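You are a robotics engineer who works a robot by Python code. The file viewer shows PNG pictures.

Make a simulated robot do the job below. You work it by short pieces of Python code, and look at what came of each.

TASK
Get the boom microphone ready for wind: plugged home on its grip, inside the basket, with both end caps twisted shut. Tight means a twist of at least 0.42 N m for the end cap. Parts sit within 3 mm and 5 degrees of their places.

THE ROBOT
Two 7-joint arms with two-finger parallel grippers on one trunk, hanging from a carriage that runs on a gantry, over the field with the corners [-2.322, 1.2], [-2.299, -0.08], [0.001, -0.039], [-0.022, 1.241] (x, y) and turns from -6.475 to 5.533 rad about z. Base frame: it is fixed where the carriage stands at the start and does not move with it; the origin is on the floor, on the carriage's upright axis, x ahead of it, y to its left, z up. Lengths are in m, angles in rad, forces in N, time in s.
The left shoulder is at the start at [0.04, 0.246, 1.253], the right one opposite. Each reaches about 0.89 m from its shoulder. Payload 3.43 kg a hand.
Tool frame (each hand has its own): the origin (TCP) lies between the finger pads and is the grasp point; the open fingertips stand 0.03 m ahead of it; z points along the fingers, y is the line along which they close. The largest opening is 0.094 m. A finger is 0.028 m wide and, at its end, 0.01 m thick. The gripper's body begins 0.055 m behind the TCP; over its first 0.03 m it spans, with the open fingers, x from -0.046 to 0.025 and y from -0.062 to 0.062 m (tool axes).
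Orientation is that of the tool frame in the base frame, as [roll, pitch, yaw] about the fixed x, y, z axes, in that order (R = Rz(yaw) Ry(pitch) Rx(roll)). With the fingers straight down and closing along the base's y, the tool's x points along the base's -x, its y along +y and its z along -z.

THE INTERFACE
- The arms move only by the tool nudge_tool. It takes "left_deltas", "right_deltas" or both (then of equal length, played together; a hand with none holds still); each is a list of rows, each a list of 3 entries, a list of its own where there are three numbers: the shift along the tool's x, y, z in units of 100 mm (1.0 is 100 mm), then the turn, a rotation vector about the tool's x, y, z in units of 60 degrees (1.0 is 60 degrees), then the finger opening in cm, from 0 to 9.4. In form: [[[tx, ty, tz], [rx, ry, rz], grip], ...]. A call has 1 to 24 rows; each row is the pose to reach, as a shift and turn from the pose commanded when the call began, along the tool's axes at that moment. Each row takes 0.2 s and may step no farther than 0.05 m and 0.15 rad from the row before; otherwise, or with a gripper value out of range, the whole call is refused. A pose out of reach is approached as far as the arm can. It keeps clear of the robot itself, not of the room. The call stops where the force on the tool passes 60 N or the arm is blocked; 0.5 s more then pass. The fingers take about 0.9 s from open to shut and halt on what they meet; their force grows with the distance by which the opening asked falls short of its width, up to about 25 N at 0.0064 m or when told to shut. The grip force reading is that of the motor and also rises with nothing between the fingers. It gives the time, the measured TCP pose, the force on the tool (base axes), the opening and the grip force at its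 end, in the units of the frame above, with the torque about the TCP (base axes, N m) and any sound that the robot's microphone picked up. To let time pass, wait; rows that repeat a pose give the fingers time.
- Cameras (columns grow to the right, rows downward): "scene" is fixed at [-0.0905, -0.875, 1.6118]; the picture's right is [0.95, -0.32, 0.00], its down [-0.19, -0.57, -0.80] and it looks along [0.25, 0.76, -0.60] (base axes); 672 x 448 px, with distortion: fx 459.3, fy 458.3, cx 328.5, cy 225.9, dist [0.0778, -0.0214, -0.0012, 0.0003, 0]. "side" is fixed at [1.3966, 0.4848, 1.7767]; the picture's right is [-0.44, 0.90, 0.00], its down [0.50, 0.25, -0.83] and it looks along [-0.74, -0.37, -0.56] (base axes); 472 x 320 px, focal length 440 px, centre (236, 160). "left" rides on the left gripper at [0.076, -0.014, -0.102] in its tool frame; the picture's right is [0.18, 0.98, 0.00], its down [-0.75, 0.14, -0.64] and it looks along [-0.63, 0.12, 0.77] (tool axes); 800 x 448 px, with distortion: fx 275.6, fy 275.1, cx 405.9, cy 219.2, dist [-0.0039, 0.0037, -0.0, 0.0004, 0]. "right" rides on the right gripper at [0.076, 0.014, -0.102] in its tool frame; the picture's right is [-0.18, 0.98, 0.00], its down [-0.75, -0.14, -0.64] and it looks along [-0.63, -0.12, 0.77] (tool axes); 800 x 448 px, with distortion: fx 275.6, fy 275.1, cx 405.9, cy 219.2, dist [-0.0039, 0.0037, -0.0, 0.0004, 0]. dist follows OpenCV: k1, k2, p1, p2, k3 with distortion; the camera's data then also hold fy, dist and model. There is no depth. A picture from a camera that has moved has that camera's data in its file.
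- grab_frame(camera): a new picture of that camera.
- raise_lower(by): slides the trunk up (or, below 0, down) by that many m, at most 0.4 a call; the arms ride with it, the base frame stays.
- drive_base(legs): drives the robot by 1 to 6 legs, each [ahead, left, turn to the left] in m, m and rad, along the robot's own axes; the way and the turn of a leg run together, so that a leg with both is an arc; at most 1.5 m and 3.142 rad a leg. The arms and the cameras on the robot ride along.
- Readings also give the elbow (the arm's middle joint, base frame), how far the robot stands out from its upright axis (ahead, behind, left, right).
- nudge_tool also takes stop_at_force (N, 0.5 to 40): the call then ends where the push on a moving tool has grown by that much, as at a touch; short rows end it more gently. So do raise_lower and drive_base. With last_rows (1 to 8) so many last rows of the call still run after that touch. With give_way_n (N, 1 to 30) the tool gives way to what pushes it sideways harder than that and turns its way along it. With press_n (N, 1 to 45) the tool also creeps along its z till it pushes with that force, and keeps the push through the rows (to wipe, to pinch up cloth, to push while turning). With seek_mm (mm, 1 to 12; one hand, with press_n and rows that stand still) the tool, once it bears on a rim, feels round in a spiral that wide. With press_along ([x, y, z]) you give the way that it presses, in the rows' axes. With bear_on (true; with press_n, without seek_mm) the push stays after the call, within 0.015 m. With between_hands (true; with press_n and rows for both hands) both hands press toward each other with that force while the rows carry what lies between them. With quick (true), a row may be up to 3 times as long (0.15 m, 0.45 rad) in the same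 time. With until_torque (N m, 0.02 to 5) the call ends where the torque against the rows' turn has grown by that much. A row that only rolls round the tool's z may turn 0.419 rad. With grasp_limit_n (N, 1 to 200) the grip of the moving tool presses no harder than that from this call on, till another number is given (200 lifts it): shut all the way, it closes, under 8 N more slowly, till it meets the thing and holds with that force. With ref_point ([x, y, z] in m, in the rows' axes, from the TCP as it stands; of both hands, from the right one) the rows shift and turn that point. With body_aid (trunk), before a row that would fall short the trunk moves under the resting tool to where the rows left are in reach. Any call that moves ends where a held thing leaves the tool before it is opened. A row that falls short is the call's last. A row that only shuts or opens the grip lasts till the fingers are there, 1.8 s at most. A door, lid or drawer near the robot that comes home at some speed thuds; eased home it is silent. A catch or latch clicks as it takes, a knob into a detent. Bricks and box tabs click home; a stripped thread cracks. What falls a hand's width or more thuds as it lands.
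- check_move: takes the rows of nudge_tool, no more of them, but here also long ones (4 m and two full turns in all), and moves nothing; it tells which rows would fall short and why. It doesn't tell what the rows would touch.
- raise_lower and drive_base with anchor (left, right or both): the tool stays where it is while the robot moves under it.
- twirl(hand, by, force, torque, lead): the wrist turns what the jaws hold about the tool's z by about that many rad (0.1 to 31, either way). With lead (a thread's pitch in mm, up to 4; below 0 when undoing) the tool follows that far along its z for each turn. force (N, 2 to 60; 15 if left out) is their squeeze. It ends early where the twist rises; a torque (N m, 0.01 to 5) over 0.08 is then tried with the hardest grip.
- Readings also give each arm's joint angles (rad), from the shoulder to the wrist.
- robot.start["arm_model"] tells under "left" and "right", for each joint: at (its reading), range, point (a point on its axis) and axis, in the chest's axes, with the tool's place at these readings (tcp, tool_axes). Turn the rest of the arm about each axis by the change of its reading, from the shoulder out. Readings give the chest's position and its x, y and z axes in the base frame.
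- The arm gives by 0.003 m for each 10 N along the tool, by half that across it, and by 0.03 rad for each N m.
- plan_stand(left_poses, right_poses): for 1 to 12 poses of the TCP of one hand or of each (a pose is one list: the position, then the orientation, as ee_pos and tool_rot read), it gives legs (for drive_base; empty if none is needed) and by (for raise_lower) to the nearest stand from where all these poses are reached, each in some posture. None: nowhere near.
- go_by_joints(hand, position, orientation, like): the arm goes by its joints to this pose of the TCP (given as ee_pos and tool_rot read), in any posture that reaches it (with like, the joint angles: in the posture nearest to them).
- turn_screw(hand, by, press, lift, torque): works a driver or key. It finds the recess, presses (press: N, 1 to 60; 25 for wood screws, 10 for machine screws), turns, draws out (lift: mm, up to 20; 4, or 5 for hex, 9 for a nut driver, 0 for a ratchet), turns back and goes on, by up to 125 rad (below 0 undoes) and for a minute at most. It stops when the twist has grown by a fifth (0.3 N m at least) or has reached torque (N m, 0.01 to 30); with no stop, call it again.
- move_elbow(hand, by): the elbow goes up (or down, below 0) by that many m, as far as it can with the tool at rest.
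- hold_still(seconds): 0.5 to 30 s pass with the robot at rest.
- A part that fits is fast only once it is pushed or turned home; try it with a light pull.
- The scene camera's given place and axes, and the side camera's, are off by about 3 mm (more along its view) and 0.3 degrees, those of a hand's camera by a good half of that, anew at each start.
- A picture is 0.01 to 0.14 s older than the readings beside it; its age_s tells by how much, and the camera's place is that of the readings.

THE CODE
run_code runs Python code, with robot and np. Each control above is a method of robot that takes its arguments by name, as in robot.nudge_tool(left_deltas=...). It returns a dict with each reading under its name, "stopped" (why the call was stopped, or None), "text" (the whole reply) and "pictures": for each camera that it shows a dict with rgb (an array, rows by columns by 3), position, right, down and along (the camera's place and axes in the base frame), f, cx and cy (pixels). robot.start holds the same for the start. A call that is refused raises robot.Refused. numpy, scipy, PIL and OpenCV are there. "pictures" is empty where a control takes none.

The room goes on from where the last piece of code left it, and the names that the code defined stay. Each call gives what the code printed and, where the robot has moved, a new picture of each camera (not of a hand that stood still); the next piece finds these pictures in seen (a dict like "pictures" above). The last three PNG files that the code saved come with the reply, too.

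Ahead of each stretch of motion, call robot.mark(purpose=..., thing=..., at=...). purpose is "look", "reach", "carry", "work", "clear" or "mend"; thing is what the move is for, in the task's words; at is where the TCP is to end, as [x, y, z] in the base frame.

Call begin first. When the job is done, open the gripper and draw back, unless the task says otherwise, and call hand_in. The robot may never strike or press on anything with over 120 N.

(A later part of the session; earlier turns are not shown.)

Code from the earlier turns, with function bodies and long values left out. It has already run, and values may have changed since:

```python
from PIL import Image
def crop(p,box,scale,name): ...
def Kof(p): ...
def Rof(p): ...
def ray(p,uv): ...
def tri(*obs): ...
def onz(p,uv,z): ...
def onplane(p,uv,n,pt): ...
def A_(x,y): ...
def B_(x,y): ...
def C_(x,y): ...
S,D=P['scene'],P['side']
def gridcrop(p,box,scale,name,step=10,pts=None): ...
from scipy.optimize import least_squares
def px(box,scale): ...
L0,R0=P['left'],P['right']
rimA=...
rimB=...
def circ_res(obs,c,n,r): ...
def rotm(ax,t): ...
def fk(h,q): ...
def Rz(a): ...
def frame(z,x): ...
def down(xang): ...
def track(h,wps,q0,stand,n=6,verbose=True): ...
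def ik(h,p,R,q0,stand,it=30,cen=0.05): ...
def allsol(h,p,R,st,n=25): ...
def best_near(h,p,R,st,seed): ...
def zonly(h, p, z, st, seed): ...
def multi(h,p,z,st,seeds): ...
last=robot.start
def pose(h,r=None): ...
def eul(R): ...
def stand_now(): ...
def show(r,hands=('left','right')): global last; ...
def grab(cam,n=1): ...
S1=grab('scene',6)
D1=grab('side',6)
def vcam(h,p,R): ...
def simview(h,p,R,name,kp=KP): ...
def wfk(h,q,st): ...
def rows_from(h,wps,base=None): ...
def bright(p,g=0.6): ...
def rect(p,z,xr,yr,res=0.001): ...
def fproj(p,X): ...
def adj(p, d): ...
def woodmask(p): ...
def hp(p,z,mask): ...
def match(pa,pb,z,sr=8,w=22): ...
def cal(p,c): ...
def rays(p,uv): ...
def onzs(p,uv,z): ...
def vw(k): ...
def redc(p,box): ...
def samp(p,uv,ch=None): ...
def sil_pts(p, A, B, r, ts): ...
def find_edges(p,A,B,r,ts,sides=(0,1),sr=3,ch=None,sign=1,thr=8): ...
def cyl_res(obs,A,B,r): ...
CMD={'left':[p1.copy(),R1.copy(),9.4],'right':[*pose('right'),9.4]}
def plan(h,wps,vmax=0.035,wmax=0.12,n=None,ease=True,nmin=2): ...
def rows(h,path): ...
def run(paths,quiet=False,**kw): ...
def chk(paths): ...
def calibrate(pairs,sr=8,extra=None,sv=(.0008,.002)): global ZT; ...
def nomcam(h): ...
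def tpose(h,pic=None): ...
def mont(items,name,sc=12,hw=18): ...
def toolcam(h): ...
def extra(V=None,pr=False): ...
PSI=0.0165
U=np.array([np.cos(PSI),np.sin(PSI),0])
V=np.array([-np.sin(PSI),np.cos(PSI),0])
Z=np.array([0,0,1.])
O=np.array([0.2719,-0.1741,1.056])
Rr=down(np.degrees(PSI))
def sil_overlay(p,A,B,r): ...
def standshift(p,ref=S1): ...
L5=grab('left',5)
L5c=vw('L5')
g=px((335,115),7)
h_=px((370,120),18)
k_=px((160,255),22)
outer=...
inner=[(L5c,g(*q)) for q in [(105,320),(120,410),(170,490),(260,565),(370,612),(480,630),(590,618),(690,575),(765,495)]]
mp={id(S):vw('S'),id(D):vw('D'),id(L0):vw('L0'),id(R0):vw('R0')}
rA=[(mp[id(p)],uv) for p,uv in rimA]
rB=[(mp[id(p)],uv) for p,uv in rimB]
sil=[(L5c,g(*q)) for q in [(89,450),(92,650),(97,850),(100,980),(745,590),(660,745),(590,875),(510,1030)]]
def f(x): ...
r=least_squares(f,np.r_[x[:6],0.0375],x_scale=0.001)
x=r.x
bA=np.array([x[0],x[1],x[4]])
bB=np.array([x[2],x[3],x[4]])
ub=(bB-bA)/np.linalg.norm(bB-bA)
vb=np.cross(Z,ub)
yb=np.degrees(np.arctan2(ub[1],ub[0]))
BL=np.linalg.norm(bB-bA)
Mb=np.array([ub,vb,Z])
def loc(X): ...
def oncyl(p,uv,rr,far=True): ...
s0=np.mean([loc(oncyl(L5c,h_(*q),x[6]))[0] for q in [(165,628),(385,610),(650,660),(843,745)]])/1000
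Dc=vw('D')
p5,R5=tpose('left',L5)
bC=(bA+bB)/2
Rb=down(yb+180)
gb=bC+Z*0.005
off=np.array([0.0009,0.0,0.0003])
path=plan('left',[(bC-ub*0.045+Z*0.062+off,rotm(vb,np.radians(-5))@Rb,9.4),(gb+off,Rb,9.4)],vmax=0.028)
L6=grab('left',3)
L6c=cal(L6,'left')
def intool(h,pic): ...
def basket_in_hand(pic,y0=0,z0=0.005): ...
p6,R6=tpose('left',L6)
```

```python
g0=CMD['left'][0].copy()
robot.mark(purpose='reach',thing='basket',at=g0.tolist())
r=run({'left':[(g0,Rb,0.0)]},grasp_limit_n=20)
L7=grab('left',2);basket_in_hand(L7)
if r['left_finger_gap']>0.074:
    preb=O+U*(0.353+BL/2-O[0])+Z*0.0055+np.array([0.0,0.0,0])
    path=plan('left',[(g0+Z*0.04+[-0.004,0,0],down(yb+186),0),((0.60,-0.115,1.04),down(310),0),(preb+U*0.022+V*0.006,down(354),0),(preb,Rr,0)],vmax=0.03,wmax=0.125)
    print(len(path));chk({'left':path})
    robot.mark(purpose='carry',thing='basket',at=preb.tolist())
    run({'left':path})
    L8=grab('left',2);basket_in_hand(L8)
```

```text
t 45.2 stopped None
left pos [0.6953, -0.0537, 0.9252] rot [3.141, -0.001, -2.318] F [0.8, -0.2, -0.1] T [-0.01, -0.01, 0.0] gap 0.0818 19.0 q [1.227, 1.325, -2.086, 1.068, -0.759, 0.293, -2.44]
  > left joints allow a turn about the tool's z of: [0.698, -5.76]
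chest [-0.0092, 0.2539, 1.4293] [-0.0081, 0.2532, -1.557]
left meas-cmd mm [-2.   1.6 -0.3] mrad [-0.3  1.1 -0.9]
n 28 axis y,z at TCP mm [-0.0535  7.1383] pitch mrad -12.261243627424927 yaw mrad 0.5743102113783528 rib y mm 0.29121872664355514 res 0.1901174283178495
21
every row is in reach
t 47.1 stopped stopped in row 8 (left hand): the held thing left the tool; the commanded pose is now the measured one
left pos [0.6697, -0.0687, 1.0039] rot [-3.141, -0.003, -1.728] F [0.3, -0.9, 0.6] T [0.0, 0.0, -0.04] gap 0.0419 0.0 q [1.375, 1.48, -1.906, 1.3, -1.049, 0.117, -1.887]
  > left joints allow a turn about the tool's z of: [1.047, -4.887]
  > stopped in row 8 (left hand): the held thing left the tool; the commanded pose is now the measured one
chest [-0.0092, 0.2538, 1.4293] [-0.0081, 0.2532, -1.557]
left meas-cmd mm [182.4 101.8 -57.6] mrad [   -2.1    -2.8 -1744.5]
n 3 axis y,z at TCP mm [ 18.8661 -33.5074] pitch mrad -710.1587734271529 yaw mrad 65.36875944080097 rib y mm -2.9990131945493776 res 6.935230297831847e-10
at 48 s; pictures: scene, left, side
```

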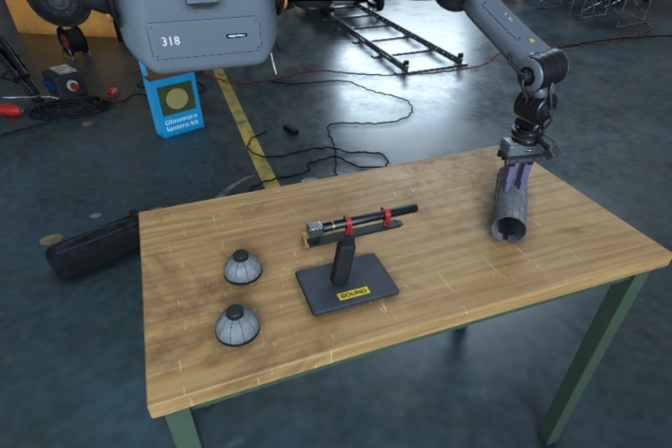

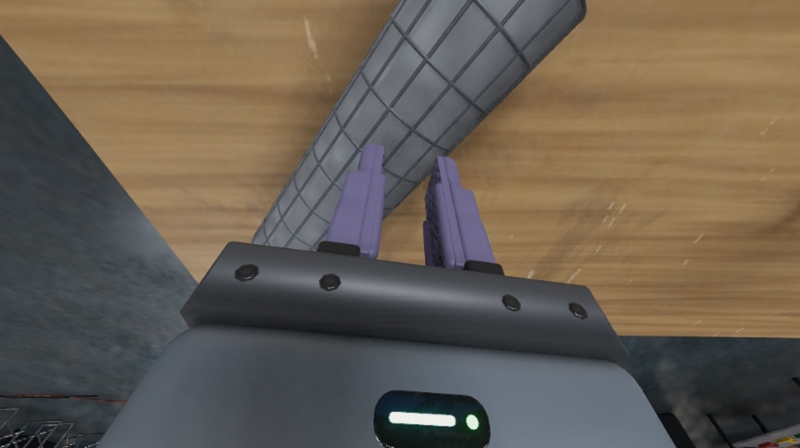

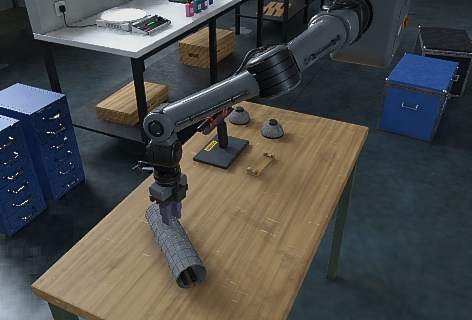

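```python
print(last['text'])
S8=grab('scene',4);D8=grab('side',4)
Image.fromarray(np.vstack([bright(q,.6)['rgb'][110:290,190:620] for q in (L6,L7)])).resize((1290,1080),Image.BICUBIC).save('a.png')
Image.fromarray(np.hstack([bright(S1,.6)['rgb'][195:255,478:538],bright(S8,.6)['rgb'][195:255,478:538],bright(D1,.6)['rgb'][240:300,155:215],bright(D8,.6)['rgb'][240:300,155:215]])).resize((1920,480),Image.BICUBIC).save('b.png')
gridcrop(bright(L8,.6),(310,130,510,280),6,'c.png')
```

```text
t: 47.1
left_ee_pos: [0.6697, -0.0687, 1.0039]
left_tool_rot: [-3.141, -0.003, -1.728]
left_ft_force: [0.3, -0.9, 0.6]
left_torque: [0.0, 0.0, -0.04]
left_finger_gap: 0.0419
left_finger_force: 0.0
left_joint angles: [1.375, 1.48, -1.906, 1.3, -1.049, 0.117, -1.887]
left_elbow: [0.5703, 0.1666, 1.4063]
right_ee_pos: [-0.3902, -0.1208, 1.4013]
right_tool_rot: [-3.14, -0.001, 1.586]
right_ft_force: [-0.6, -0.7, -0.5]
right_torque: [0.0, 0.01, 0.02]
right_finger_gap: 0.0937
right_finger_force: 0.0
right_joint angles: [-0.075, 2.311, 0.379, 2.047, -1.391, 0.763, 2.297]
right_elbow: [-0.4961, 0.1574, 1.6628]
left joints allow a turn about the tool's z of: [1.047, -4.887]
trunk travel left (down, up): [-0.582, 0.199]
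robot x, y, heading: [-0.0081, 0.2532, -1.557]
stands out: [0.437, 0.094, 0.725, 0.573]
chest position: [-0.0092, 0.2538, 1.4293]
chest axes: [[0.0157, -0.9999, 0.0001], [0.9999, 0.0157, 0.0], [0.0, 0.0001, 1.0]]
stopped in row 8 (left hand): the held thing left the tool; the commanded pose is now the measured one
at 48 s; pictures: a.png, b.png, c.png
```

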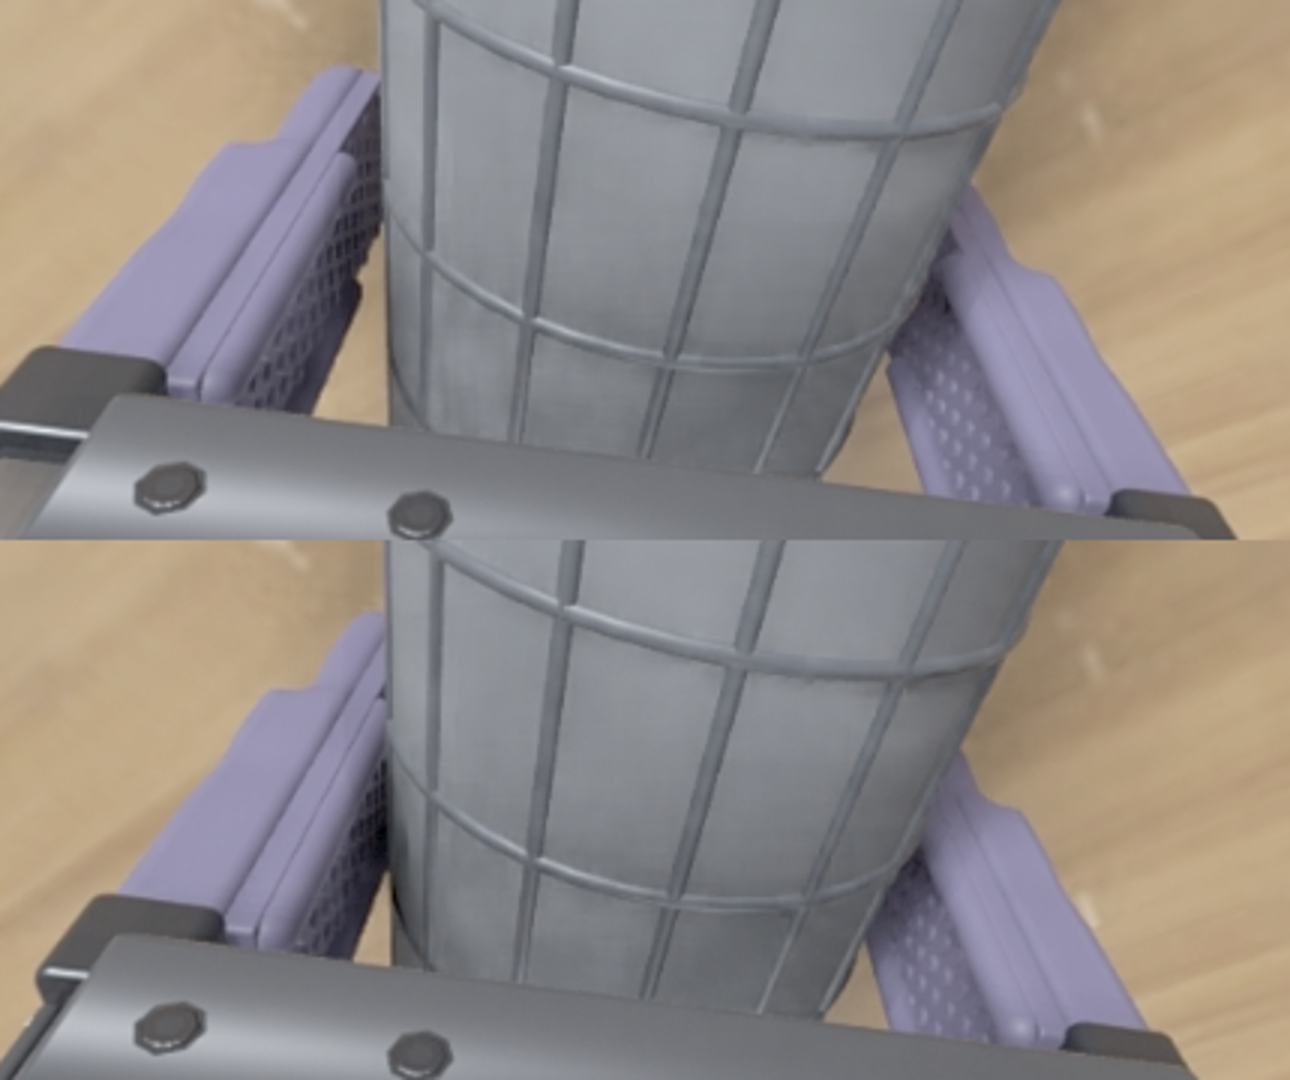

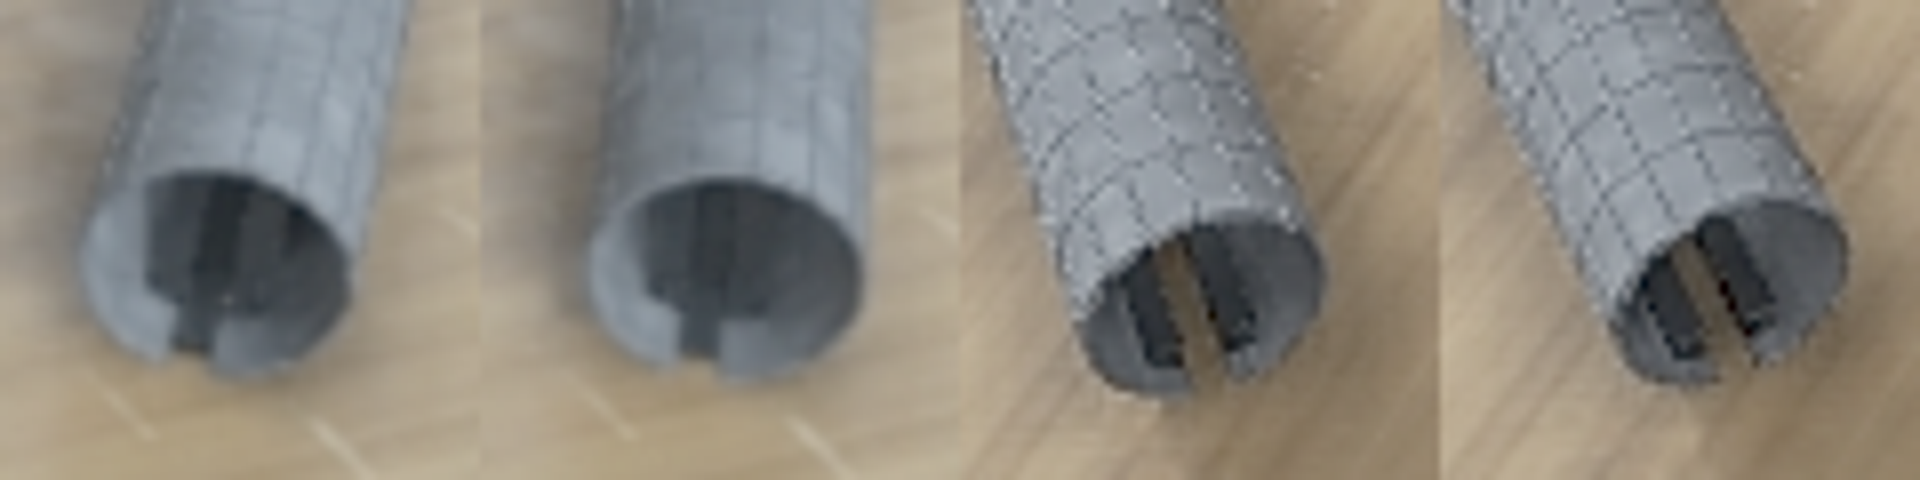

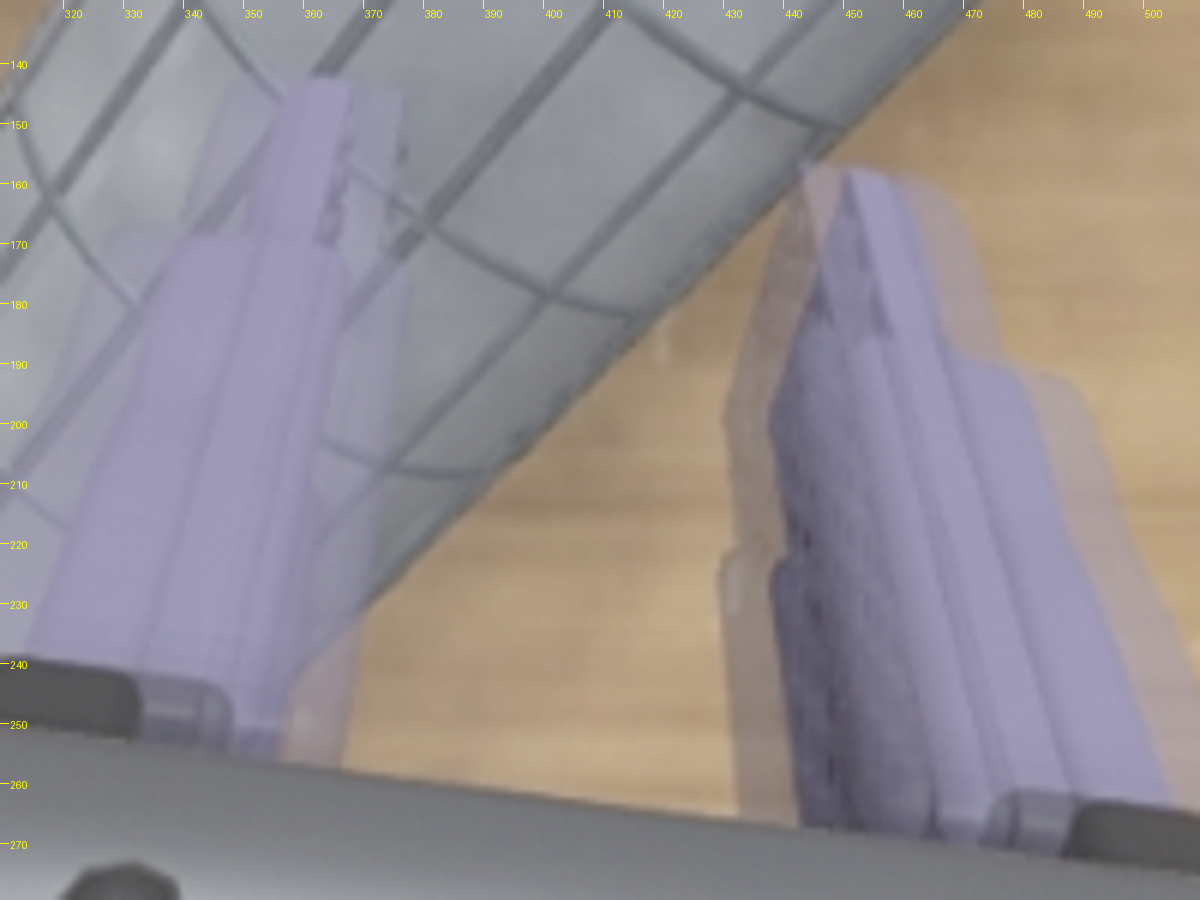

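```python
L9=grab('left',4);r=robot.grab_frame(camera='left');print(r['text'][:600])
gridcrop(bright(L5,.7),(200,120,340,260),9,'a.png')
gridcrop(bright(L5,.7),(470,155,590,290),9,'b.png')
gridcrop(bright(L9,.7),(320,135,500,280),7,'c.png')
```

```text
taken
at 48 s; pictures: a.png, b.png, c.png
```

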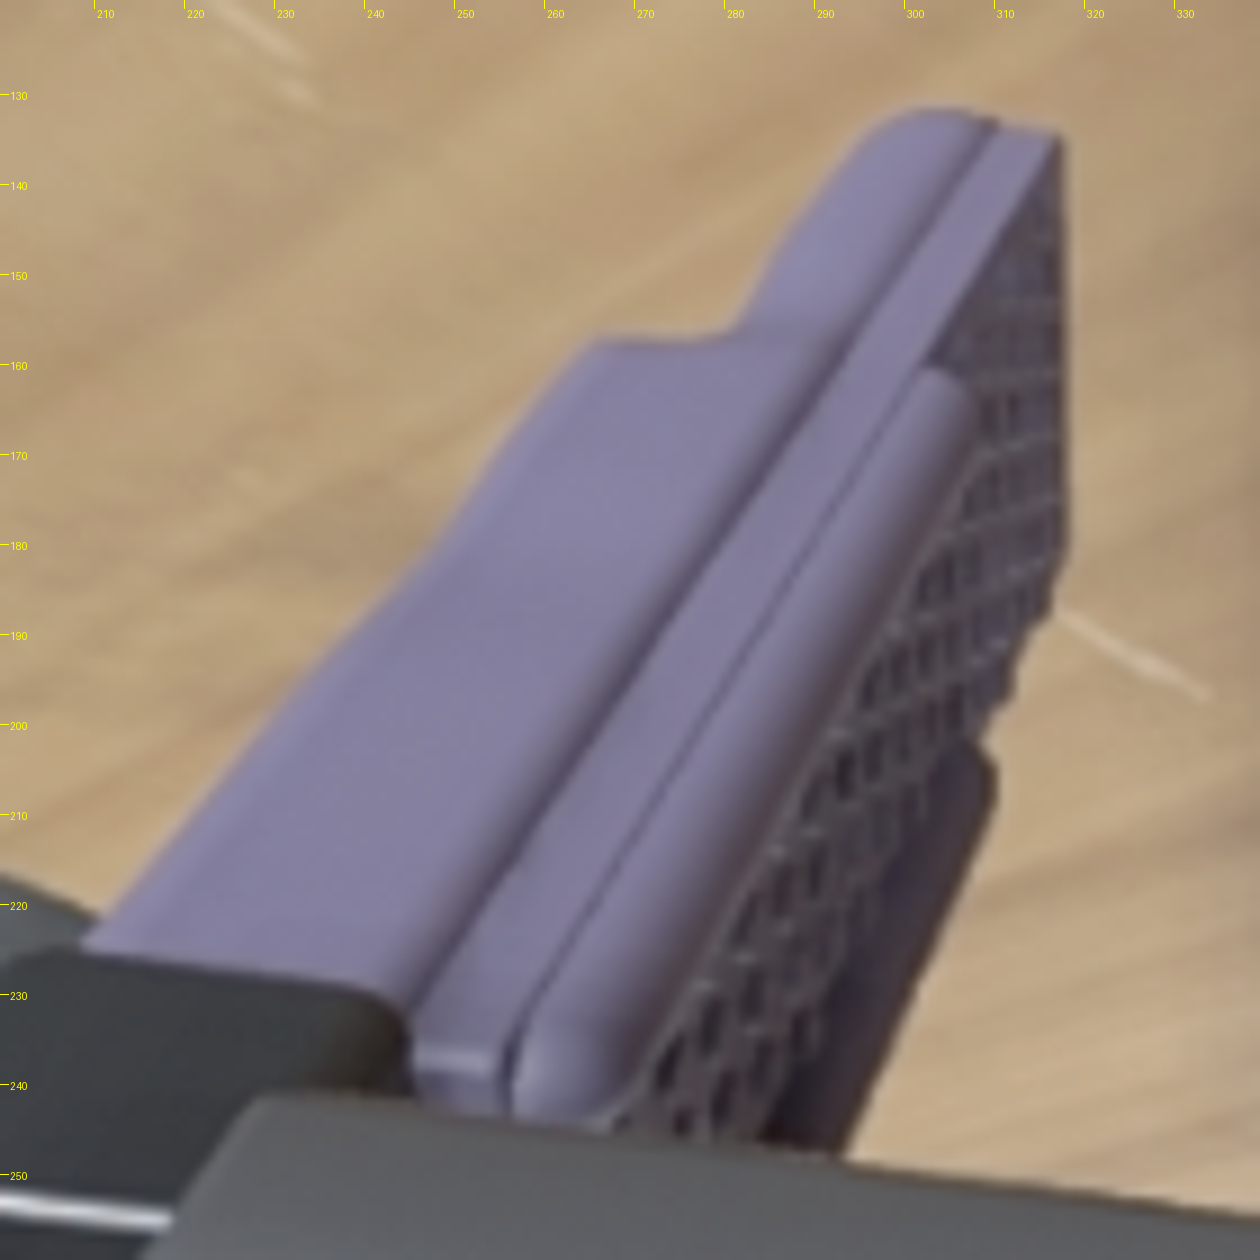

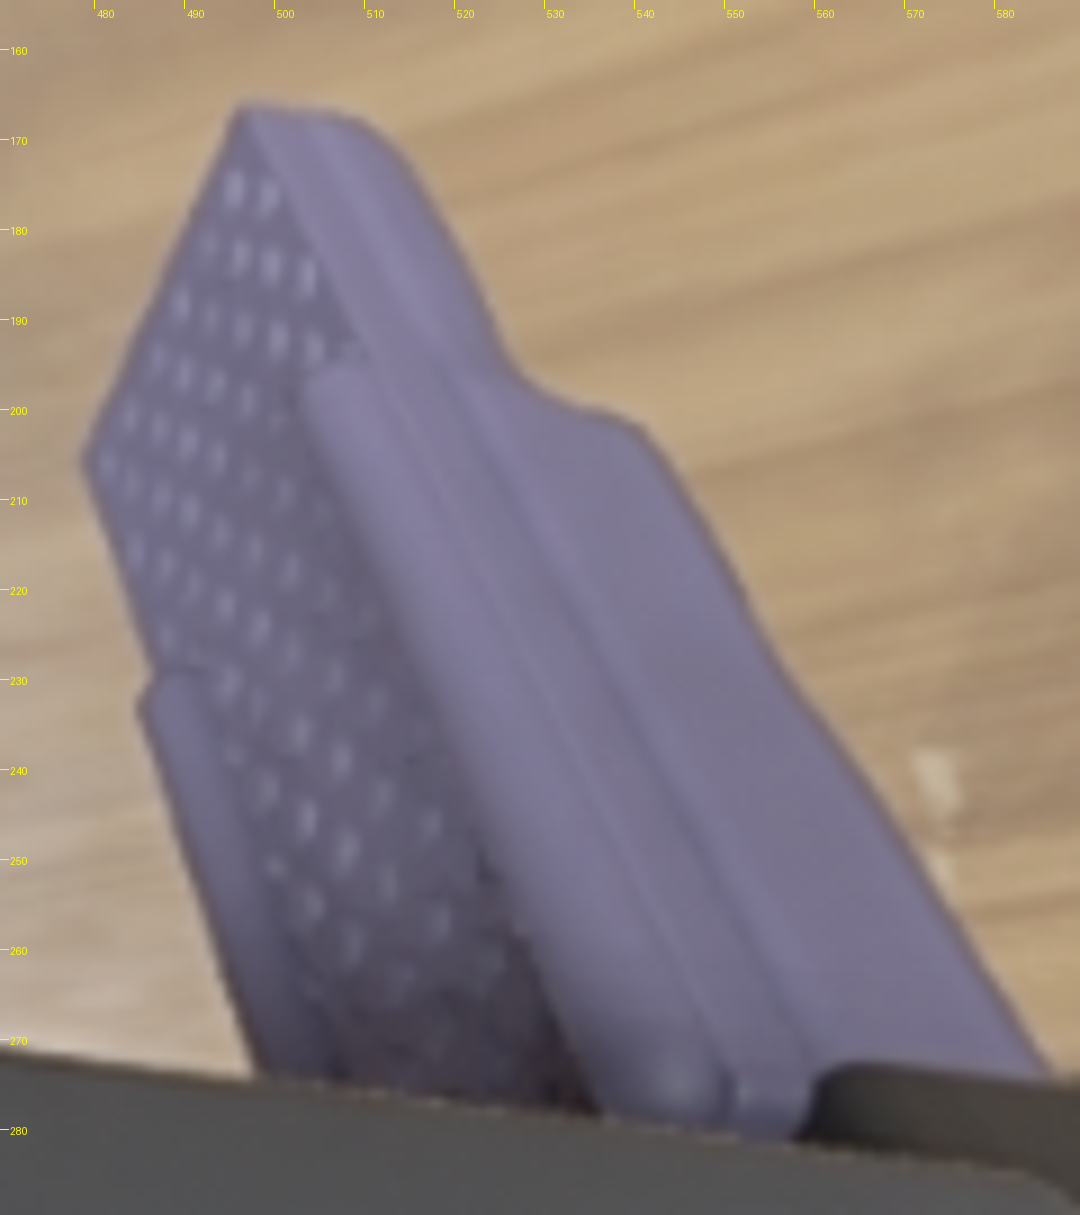

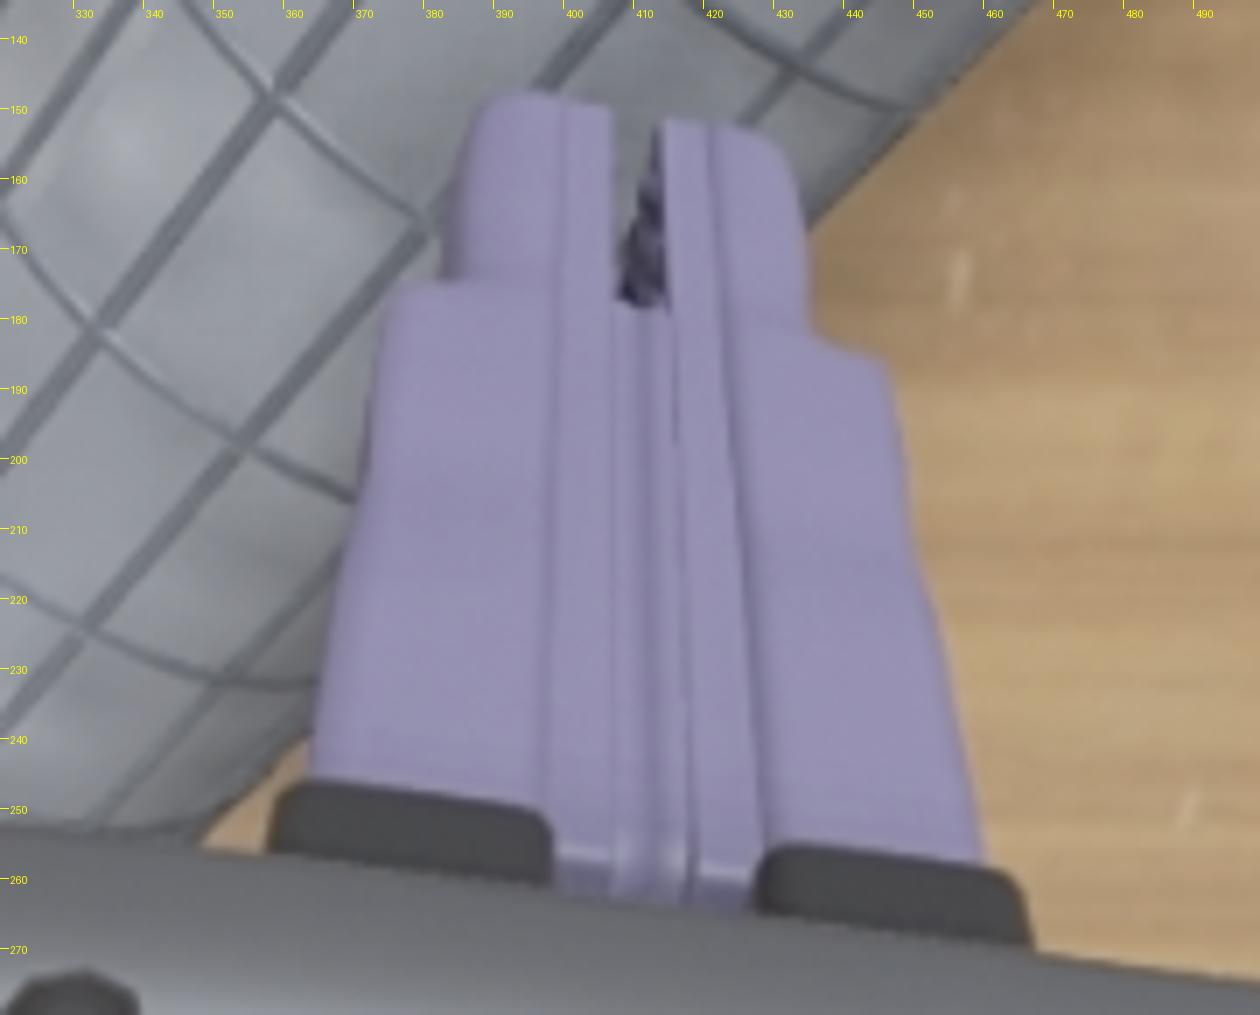

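```python
T=toolcam('left');fa=px((200,120),9);fb=px((470,155),9);fc=px((320,135),7)
X=[1.,0,0]
for n,uv in [('tip',fa(1060,135)),('rib end',fa(930,365)),('rib end top',fa(975,400)),('rib base',fa(520,1030)),('tipR',fb(240,105)),('rib endR',fb(355,360)),('rib end top R',fb(305,385)),('shut tip L',fc(612,107)),('shut tip R',fc(665,120)),('shut rib',fc(640,305))]:
    print(n,onplane(T,uv,X,[0.014,0,0])*1000)
print('far',onplane(T,fb(82,460),X,[-0.014,0,0])*1000,onplane(T,fb(160,670),X,[-0.014,0,0])*1000)
# new basket pose
S8c,D8c,L9c=cal(S8,'scene'),cal(D8,'side'),cal(L9,'left')
gridcrop(bright(S8c,.7),(475,150,550,250),10,'a.png')
gridcrop(bright(D8c,.7),(135,190,215,300),10,'b.png')
gridcrop(bright(L9c,.7),(230,0,610,260),3,'c.png',20)
```

```text
tip [ 14.     -46.5952  27.3649]
rib end [ 14.     -46.1784   1.2998]
rib end top [ 14.     -43.4823  -1.1192]
rib base [ 14.     -46.4609 -44.0051]
tipR [14.     46.2216 26.7585]
rib endR [14.     45.4763  0.4976]
rib end top R [14.     41.9059 -2.6026]
shut tip L [14.     -1.7753 27.7094]
shut tip R [14.      2.1603 27.0993]
shut rib [14.     -0.0103  0.9223]
far [-14.      47.2126  28.7031] [-14.      47.7977   7.9813]
at 48 s; pictures: a.png, b.png, c.png
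```

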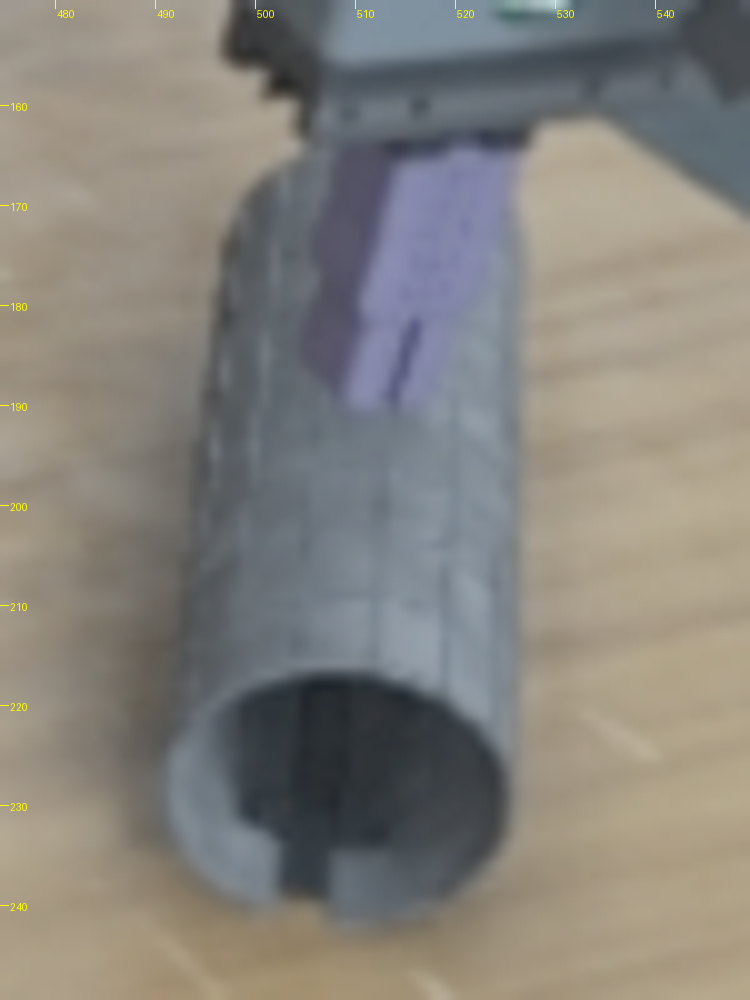

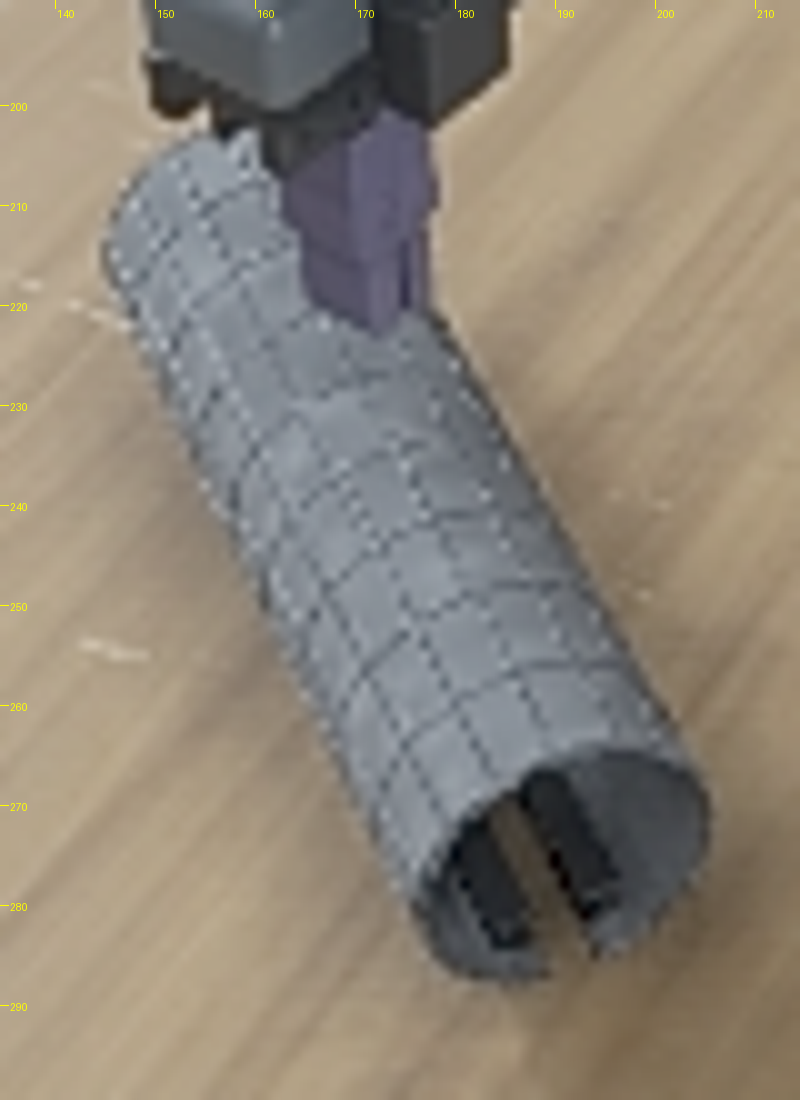

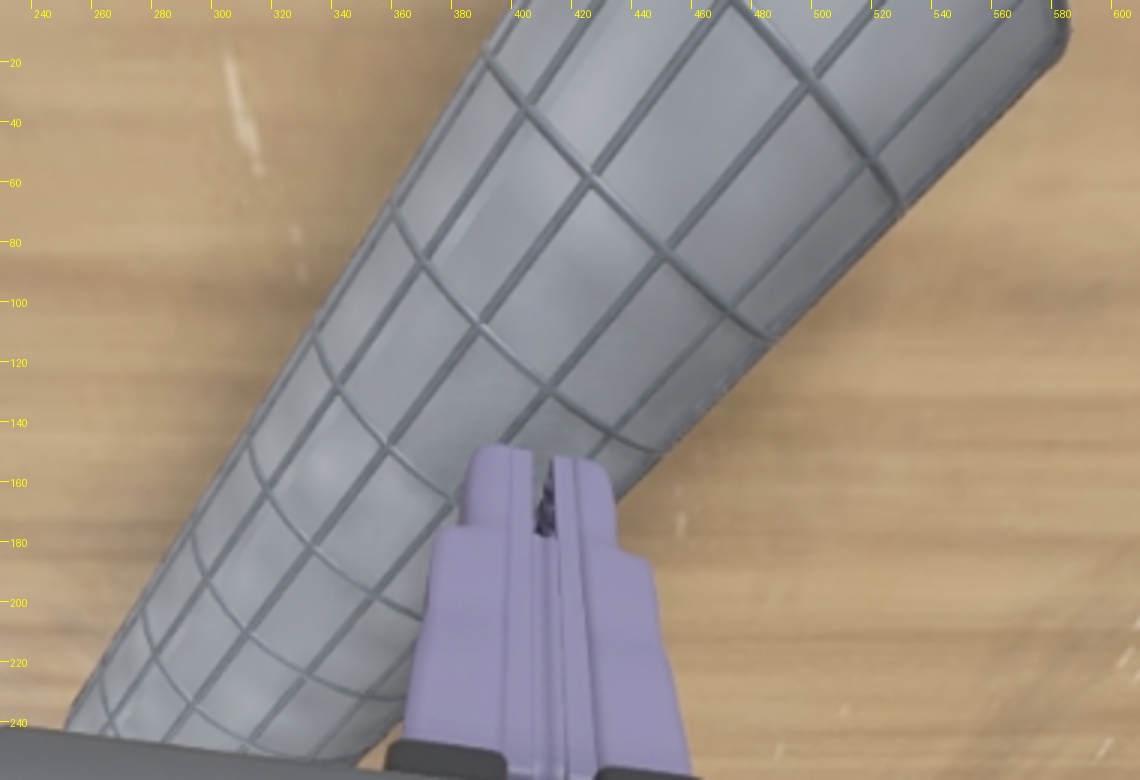

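```python
a=px((475,150),10);b=px((135,190),10);c=px((230,0),3)
rA=[(S8c,a(*q)) for q in [(166,790),(185,865),(250,915),(390,928),(470,890),(513,800),(480,725),(410,678),(340,665),(230,695)]]+[(D8c,b(*q)) for q in [(102,245),(125,180),(190,135)]]
rB=[(S8c,a(*q)) for q in [(225,225),(255,180),(300,155)]]+[(D8c,b(*q)) for q in [(412,910),(440,965),(510,983),(620,955),(690,890),(713,820),(685,765),(620,745),(520,770),(440,850)]]
sil=[(L9c,c(*q)) for q in [(503,0),(440,115),(350,265),(280,380),(210,495),(105,655),(1050,68),(960,158),(840,275),(720,395),(630,490),(385,738)]]
def f(x):
    n=np.array([np.cos(x[2]),np.sin(x[2]),0]);C=np.array([x[0],x[1],0.9202]);A=C-n*BL/2;B=C+n*BL/2
    return np.r_[circ_res(rA,A,n,.0399)*.6,circ_res(rB,B,n,.0399)*.6,cyl_res(sil,A,B,.0402)*.5]
r=least_squares(f,[bC[0],bC[1],np.radians(53)],x_scale=[.001,.001,.01]);print(r.x,np.degrees(r.x[2]),np.round(r.fun,1))
yb=np.degrees(r.x[2]);ub=np.array([np.cos(r.x[2]),np.sin(r.x[2]),0]);vb=np.cross(Z,ub);bC=np.array([r.x[0],r.x[1],0.9202]);bA=bC-ub*BL/2;bB=bC+ub*BL/2;Mb=np.array([ub,vb,Z])
for q in [(592,178),(482,322),(388,447),(312,548),(248,633),(665,253),(527,108)]: print('rib',loc(oncyl(L9c,c(*q),.0402,False)))
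print(tpose('left',L9)[0],pose('left')[0])
```

```text
[ 0.6932 -0.0533  0.9196] 52.689267945700756 [ 0.3  0.1  0.2  0.1  0.1  0.4  0.4  0.1  0.   0.2  0.   0.3  0.   0.1  0.   0.1  0.4  0.3  0.   0.3  0.1  0.3  0.6  0.4  0.   0.1  0.3 -0.5 -0.7 -0.8 -0.9
 -0.   0.1 -0.1 -0.6 -0.8 -0.4 -0.5]
rib [ 60.7 -15.7  37. ]
rib [ 89.6 -16.   36.9]
rib [120.2 -16.1  36.8]
rib [150.  -16.3  36.8]
rib [179.8 -16.5  36.7]
rib [61.   0.4 40.2]
rib [ 60.7 -29.   27.9]
[ 0.67   -0.0693  1.0041] [ 0.6697 -0.0687  1.0039]
at 48 s; pictures: none, as the robot has not moved
```

```python
pt,Rt=tpose('left',L9);pm,Rm=pose('left');CMD['left']=[(pt+pm)/2,down(np.degrees(np.arctan2(Rt[1,0]+Rm[1,0],Rt[0,0]+Rm[0,0]))),9.4]
Rb=down(yb+180);gb=bC-Z*0.005
up=plan('left',[(bC+Z*0.078,Rb,9.4)],n=6,ease=False);sv=CMD['left'];CMD['left']=list(up[-1]);dn=plan('left',[(gb,Rb,9.4)],vmax=0.018);CMD['left']=sv
path=up+dn;print(len(path));chk({'left':path})
robot.mark(purpose='mend',thing='basket',at=gb.tolist())
run({'left':path},grasp_limit_n=200)
L10=grab('left',2);basket_in_hand(L10,z0=-0.005)
```

```text
12
every row is in reach
t 51.0 stopped None
left pos [0.6907, -0.0524, 0.9144] rot [-3.14, -0.004, -2.22] F [0.4, 0.5, -0.3] T [0.01, 0.01, 0.03] gap 0.094 0.0 q [1.124, 1.319, -1.979, 1.059, -0.754, 0.272, -2.349]
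  > left joints allow a turn about the tool's z of: [0.698, -5.585]
chest [-0.0092, 0.2539, 1.4293] [-0.0081, 0.2532, -1.557]
left meas-cmd mm [-2.5  0.9 -0.8] mrad [-4.1  1.2  2. ]
n 28 axis y,z at TCP mm [-2.366  -5.6821] pitch mrad 13.425325739206714 yaw mrad 15.03452286839364 rib y mm -1.7495532266416278 res 0.25582446258093866
at 51 s; pictures: scene, left, side
```

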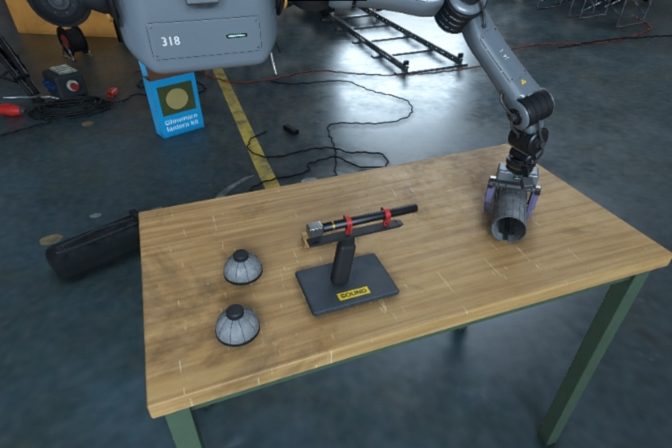

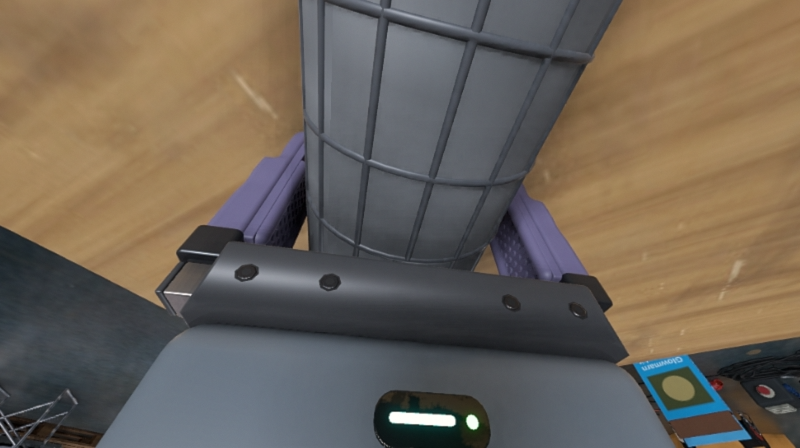

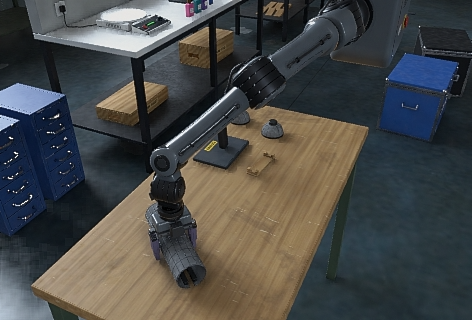

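```python
basket_in_hand(L10,y0=-0.0015,z0=-0.005)
g0=CMD['left'][0]+Rb[:,1]*(-0.0019)
robot.mark(purpose='mend',thing='basket',at=(g0+Z*0.012).tolist())
r=run({'left':[(g0,Rb,9.0),(g0,Rb,0.0)]+[(g0,Rb,0.0)]*2})
L11=grab('left',2);basket_in_hand(L11,z0=-0.005)
```

```text
n 28 axis y,z at TCP mm [-2.3511 -5.6859] pitch mrad 13.512539167583476 yaw mrad 14.816593694957279 rib y mm -1.7553181082990468 res 0.3280511091199661
t 52.3 stopped None
left pos [0.6919, -0.053, 0.9142] rot [-3.138, -0.004, -2.221] F [-0.4, 0.2, -0.3] T [0.01, 0.0, 0.02] gap 0.0835 24.7 q [1.122, 1.314, -1.979, 1.049, -0.754, 0.279, -2.353]
  > left joints allow a turn about the tool's z of: [0.698, -5.585]
chest [-0.0092, 0.2539, 1.4293] [-0.0081, 0.2532, -1.557]
left meas-cmd mm [-2.9  1.5 -1. ] mrad [-5.4 -0.4  1. ]
n 28 axis y,z at TCP mm [ 0.0785 -5.4149] pitch mrad 6.229969603439056 yaw mrad 8.449744237615898 rib y mm 0.38598623969617485 res 0.16587990471938527
at 52 s; pictures: scene, left, side
```

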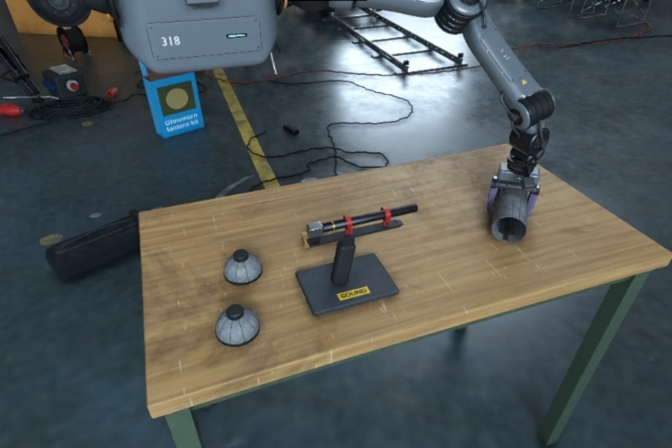

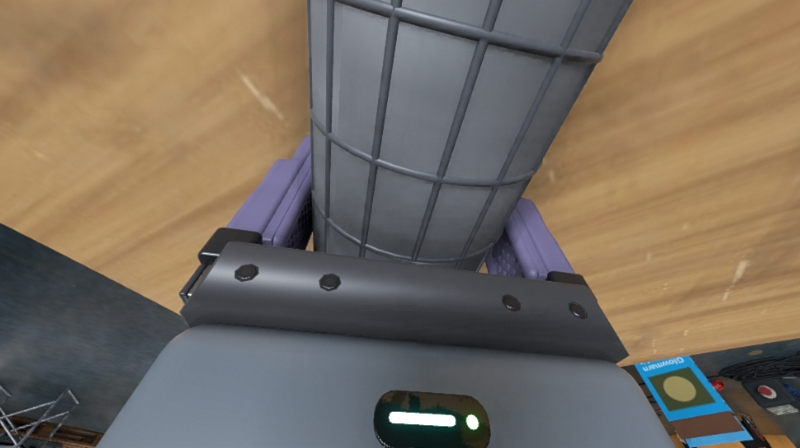

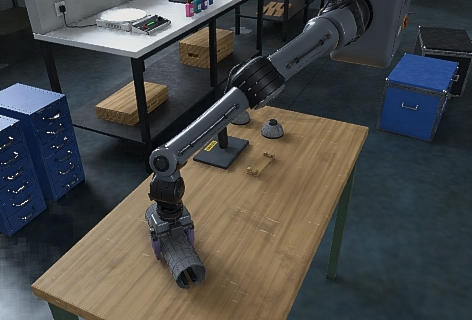

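```python
robot.mark(purpose='carry',thing='basket',at=(g0+Z*0.016).tolist())
r=run({'left':[(g0+Z*d,Rb,0.0) for d in (0.0015,0.004,0.008,0.012,0.016)]})
L12=grab('left',2);basket_in_hand(L12,z0=-0.005)
print(np.abs(L12['rgb'][20:230,330:500].astype(int)-L11['rgb'][20:230,330:500]).mean())
```

```text
t 53.6 stopped None
left pos [0.6931, -0.0534, 0.9305] rot [-3.137, -0.003, -2.218] F [0.6, 0.6, -1.0] T [0.0, -0.02, 0.01] gap 0.0835 25.1 q [1.166, 1.353, -1.967, 1.089, -0.805, 0.257, -2.375]
  > left joints allow a turn about the tool's z of: [0.698, -5.585]
chest [-0.0092, 0.254, 1.4293] [-0.0081, 0.2532, -1.557]
left meas-cmd mm [-1.7  1.1 -0.7] mrad [-5.2 -1.8  4. ]
n 28 axis y,z at TCP mm [ 0.2118 -4.9366] pitch mrad 1.451817364310402 yaw mrad 7.551349776920712 rib y mm 0.4336718681533738 res 0.1804160286971055
1.2000093370681606
at 54 s; pictures: scene, left, side
```

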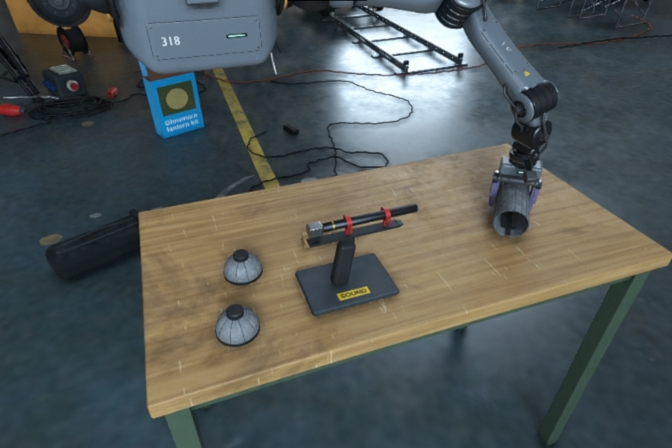

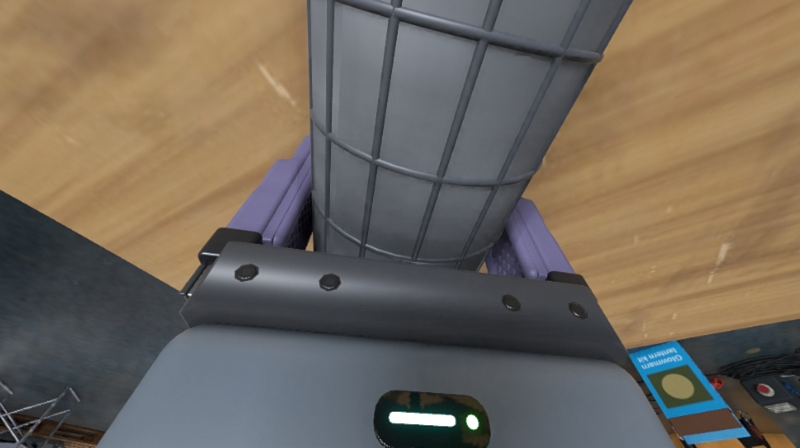

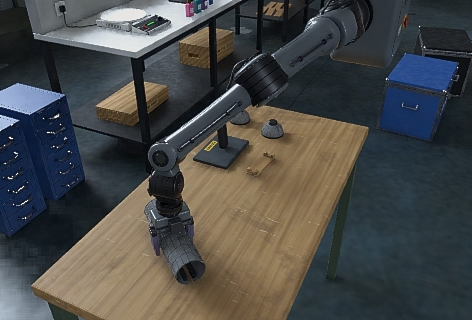

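```python
Rr2=down(np.degrees(PSI+0.005))
preb=O+U*(0.353+BL/2-O[0])-Z*0.0047+np.array([0.0015,-0.0005,0.0005])
path=plan('left',[((0.665,-0.075,0.958),down(yb+180+32),0),((0.595,-0.13,1.01),down(320),0),(preb+U*0.025+V*0.006-Z*0.004,down(354),0),(preb,Rr2,0)],vmax=0.025,wmax=0.105)
print(len(path));chk({'left':path})
robot.mark(purpose='carry',thing='basket',at=preb.tolist())
run({'left':path})
L13=grab('left',2);basket_in_hand(L13,z0=-0.005)
S9=grab('scene',4);D9=grab('side',4)
print(np.abs(L13['rgb'][20:230,330:500].astype(int)-L12['rgb'][20:230,330:500]).mean(),tpose('left',L13)[0],eul(tpose('left',L13)[1]))
```

```text
23
every row is in reach
t 58.6 stopped None
left pos [0.4856, -0.1711, 1.053] rot [3.136, -0.003, 0.015] F [-0.2, -0.2, -1.7] T [0.01, -0.03, -0.01] gap 0.0835 24.9 q [1.382, 1.271, -1.658, 1.62, -1.302, -0.072, 0.342]
  > left joints allow a turn about the tool's z of: [3.316, -2.618]
chest [-0.0096, 0.2553, 1.4231] [-0.0081, 0.2532, -1.557]
left meas-cmd mm [-3.2 -0.1  1.2] mrad [-5.5 -3.1 -6.5]
n 28 axis y,z at TCP mm [ 0.3676 -4.0833] pitch mrad -1.85439047569257 yaw mrad 4.975137307319193 rib y mm -0.11689250459754459 res 0.09165526818266187
24.26315592903828 [ 0.4876 -0.172   1.0531] [3.1383235890442585, -0.0032721550016463485, 0.015191737232393532]
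at 59 s; pictures: scene, left, side
```

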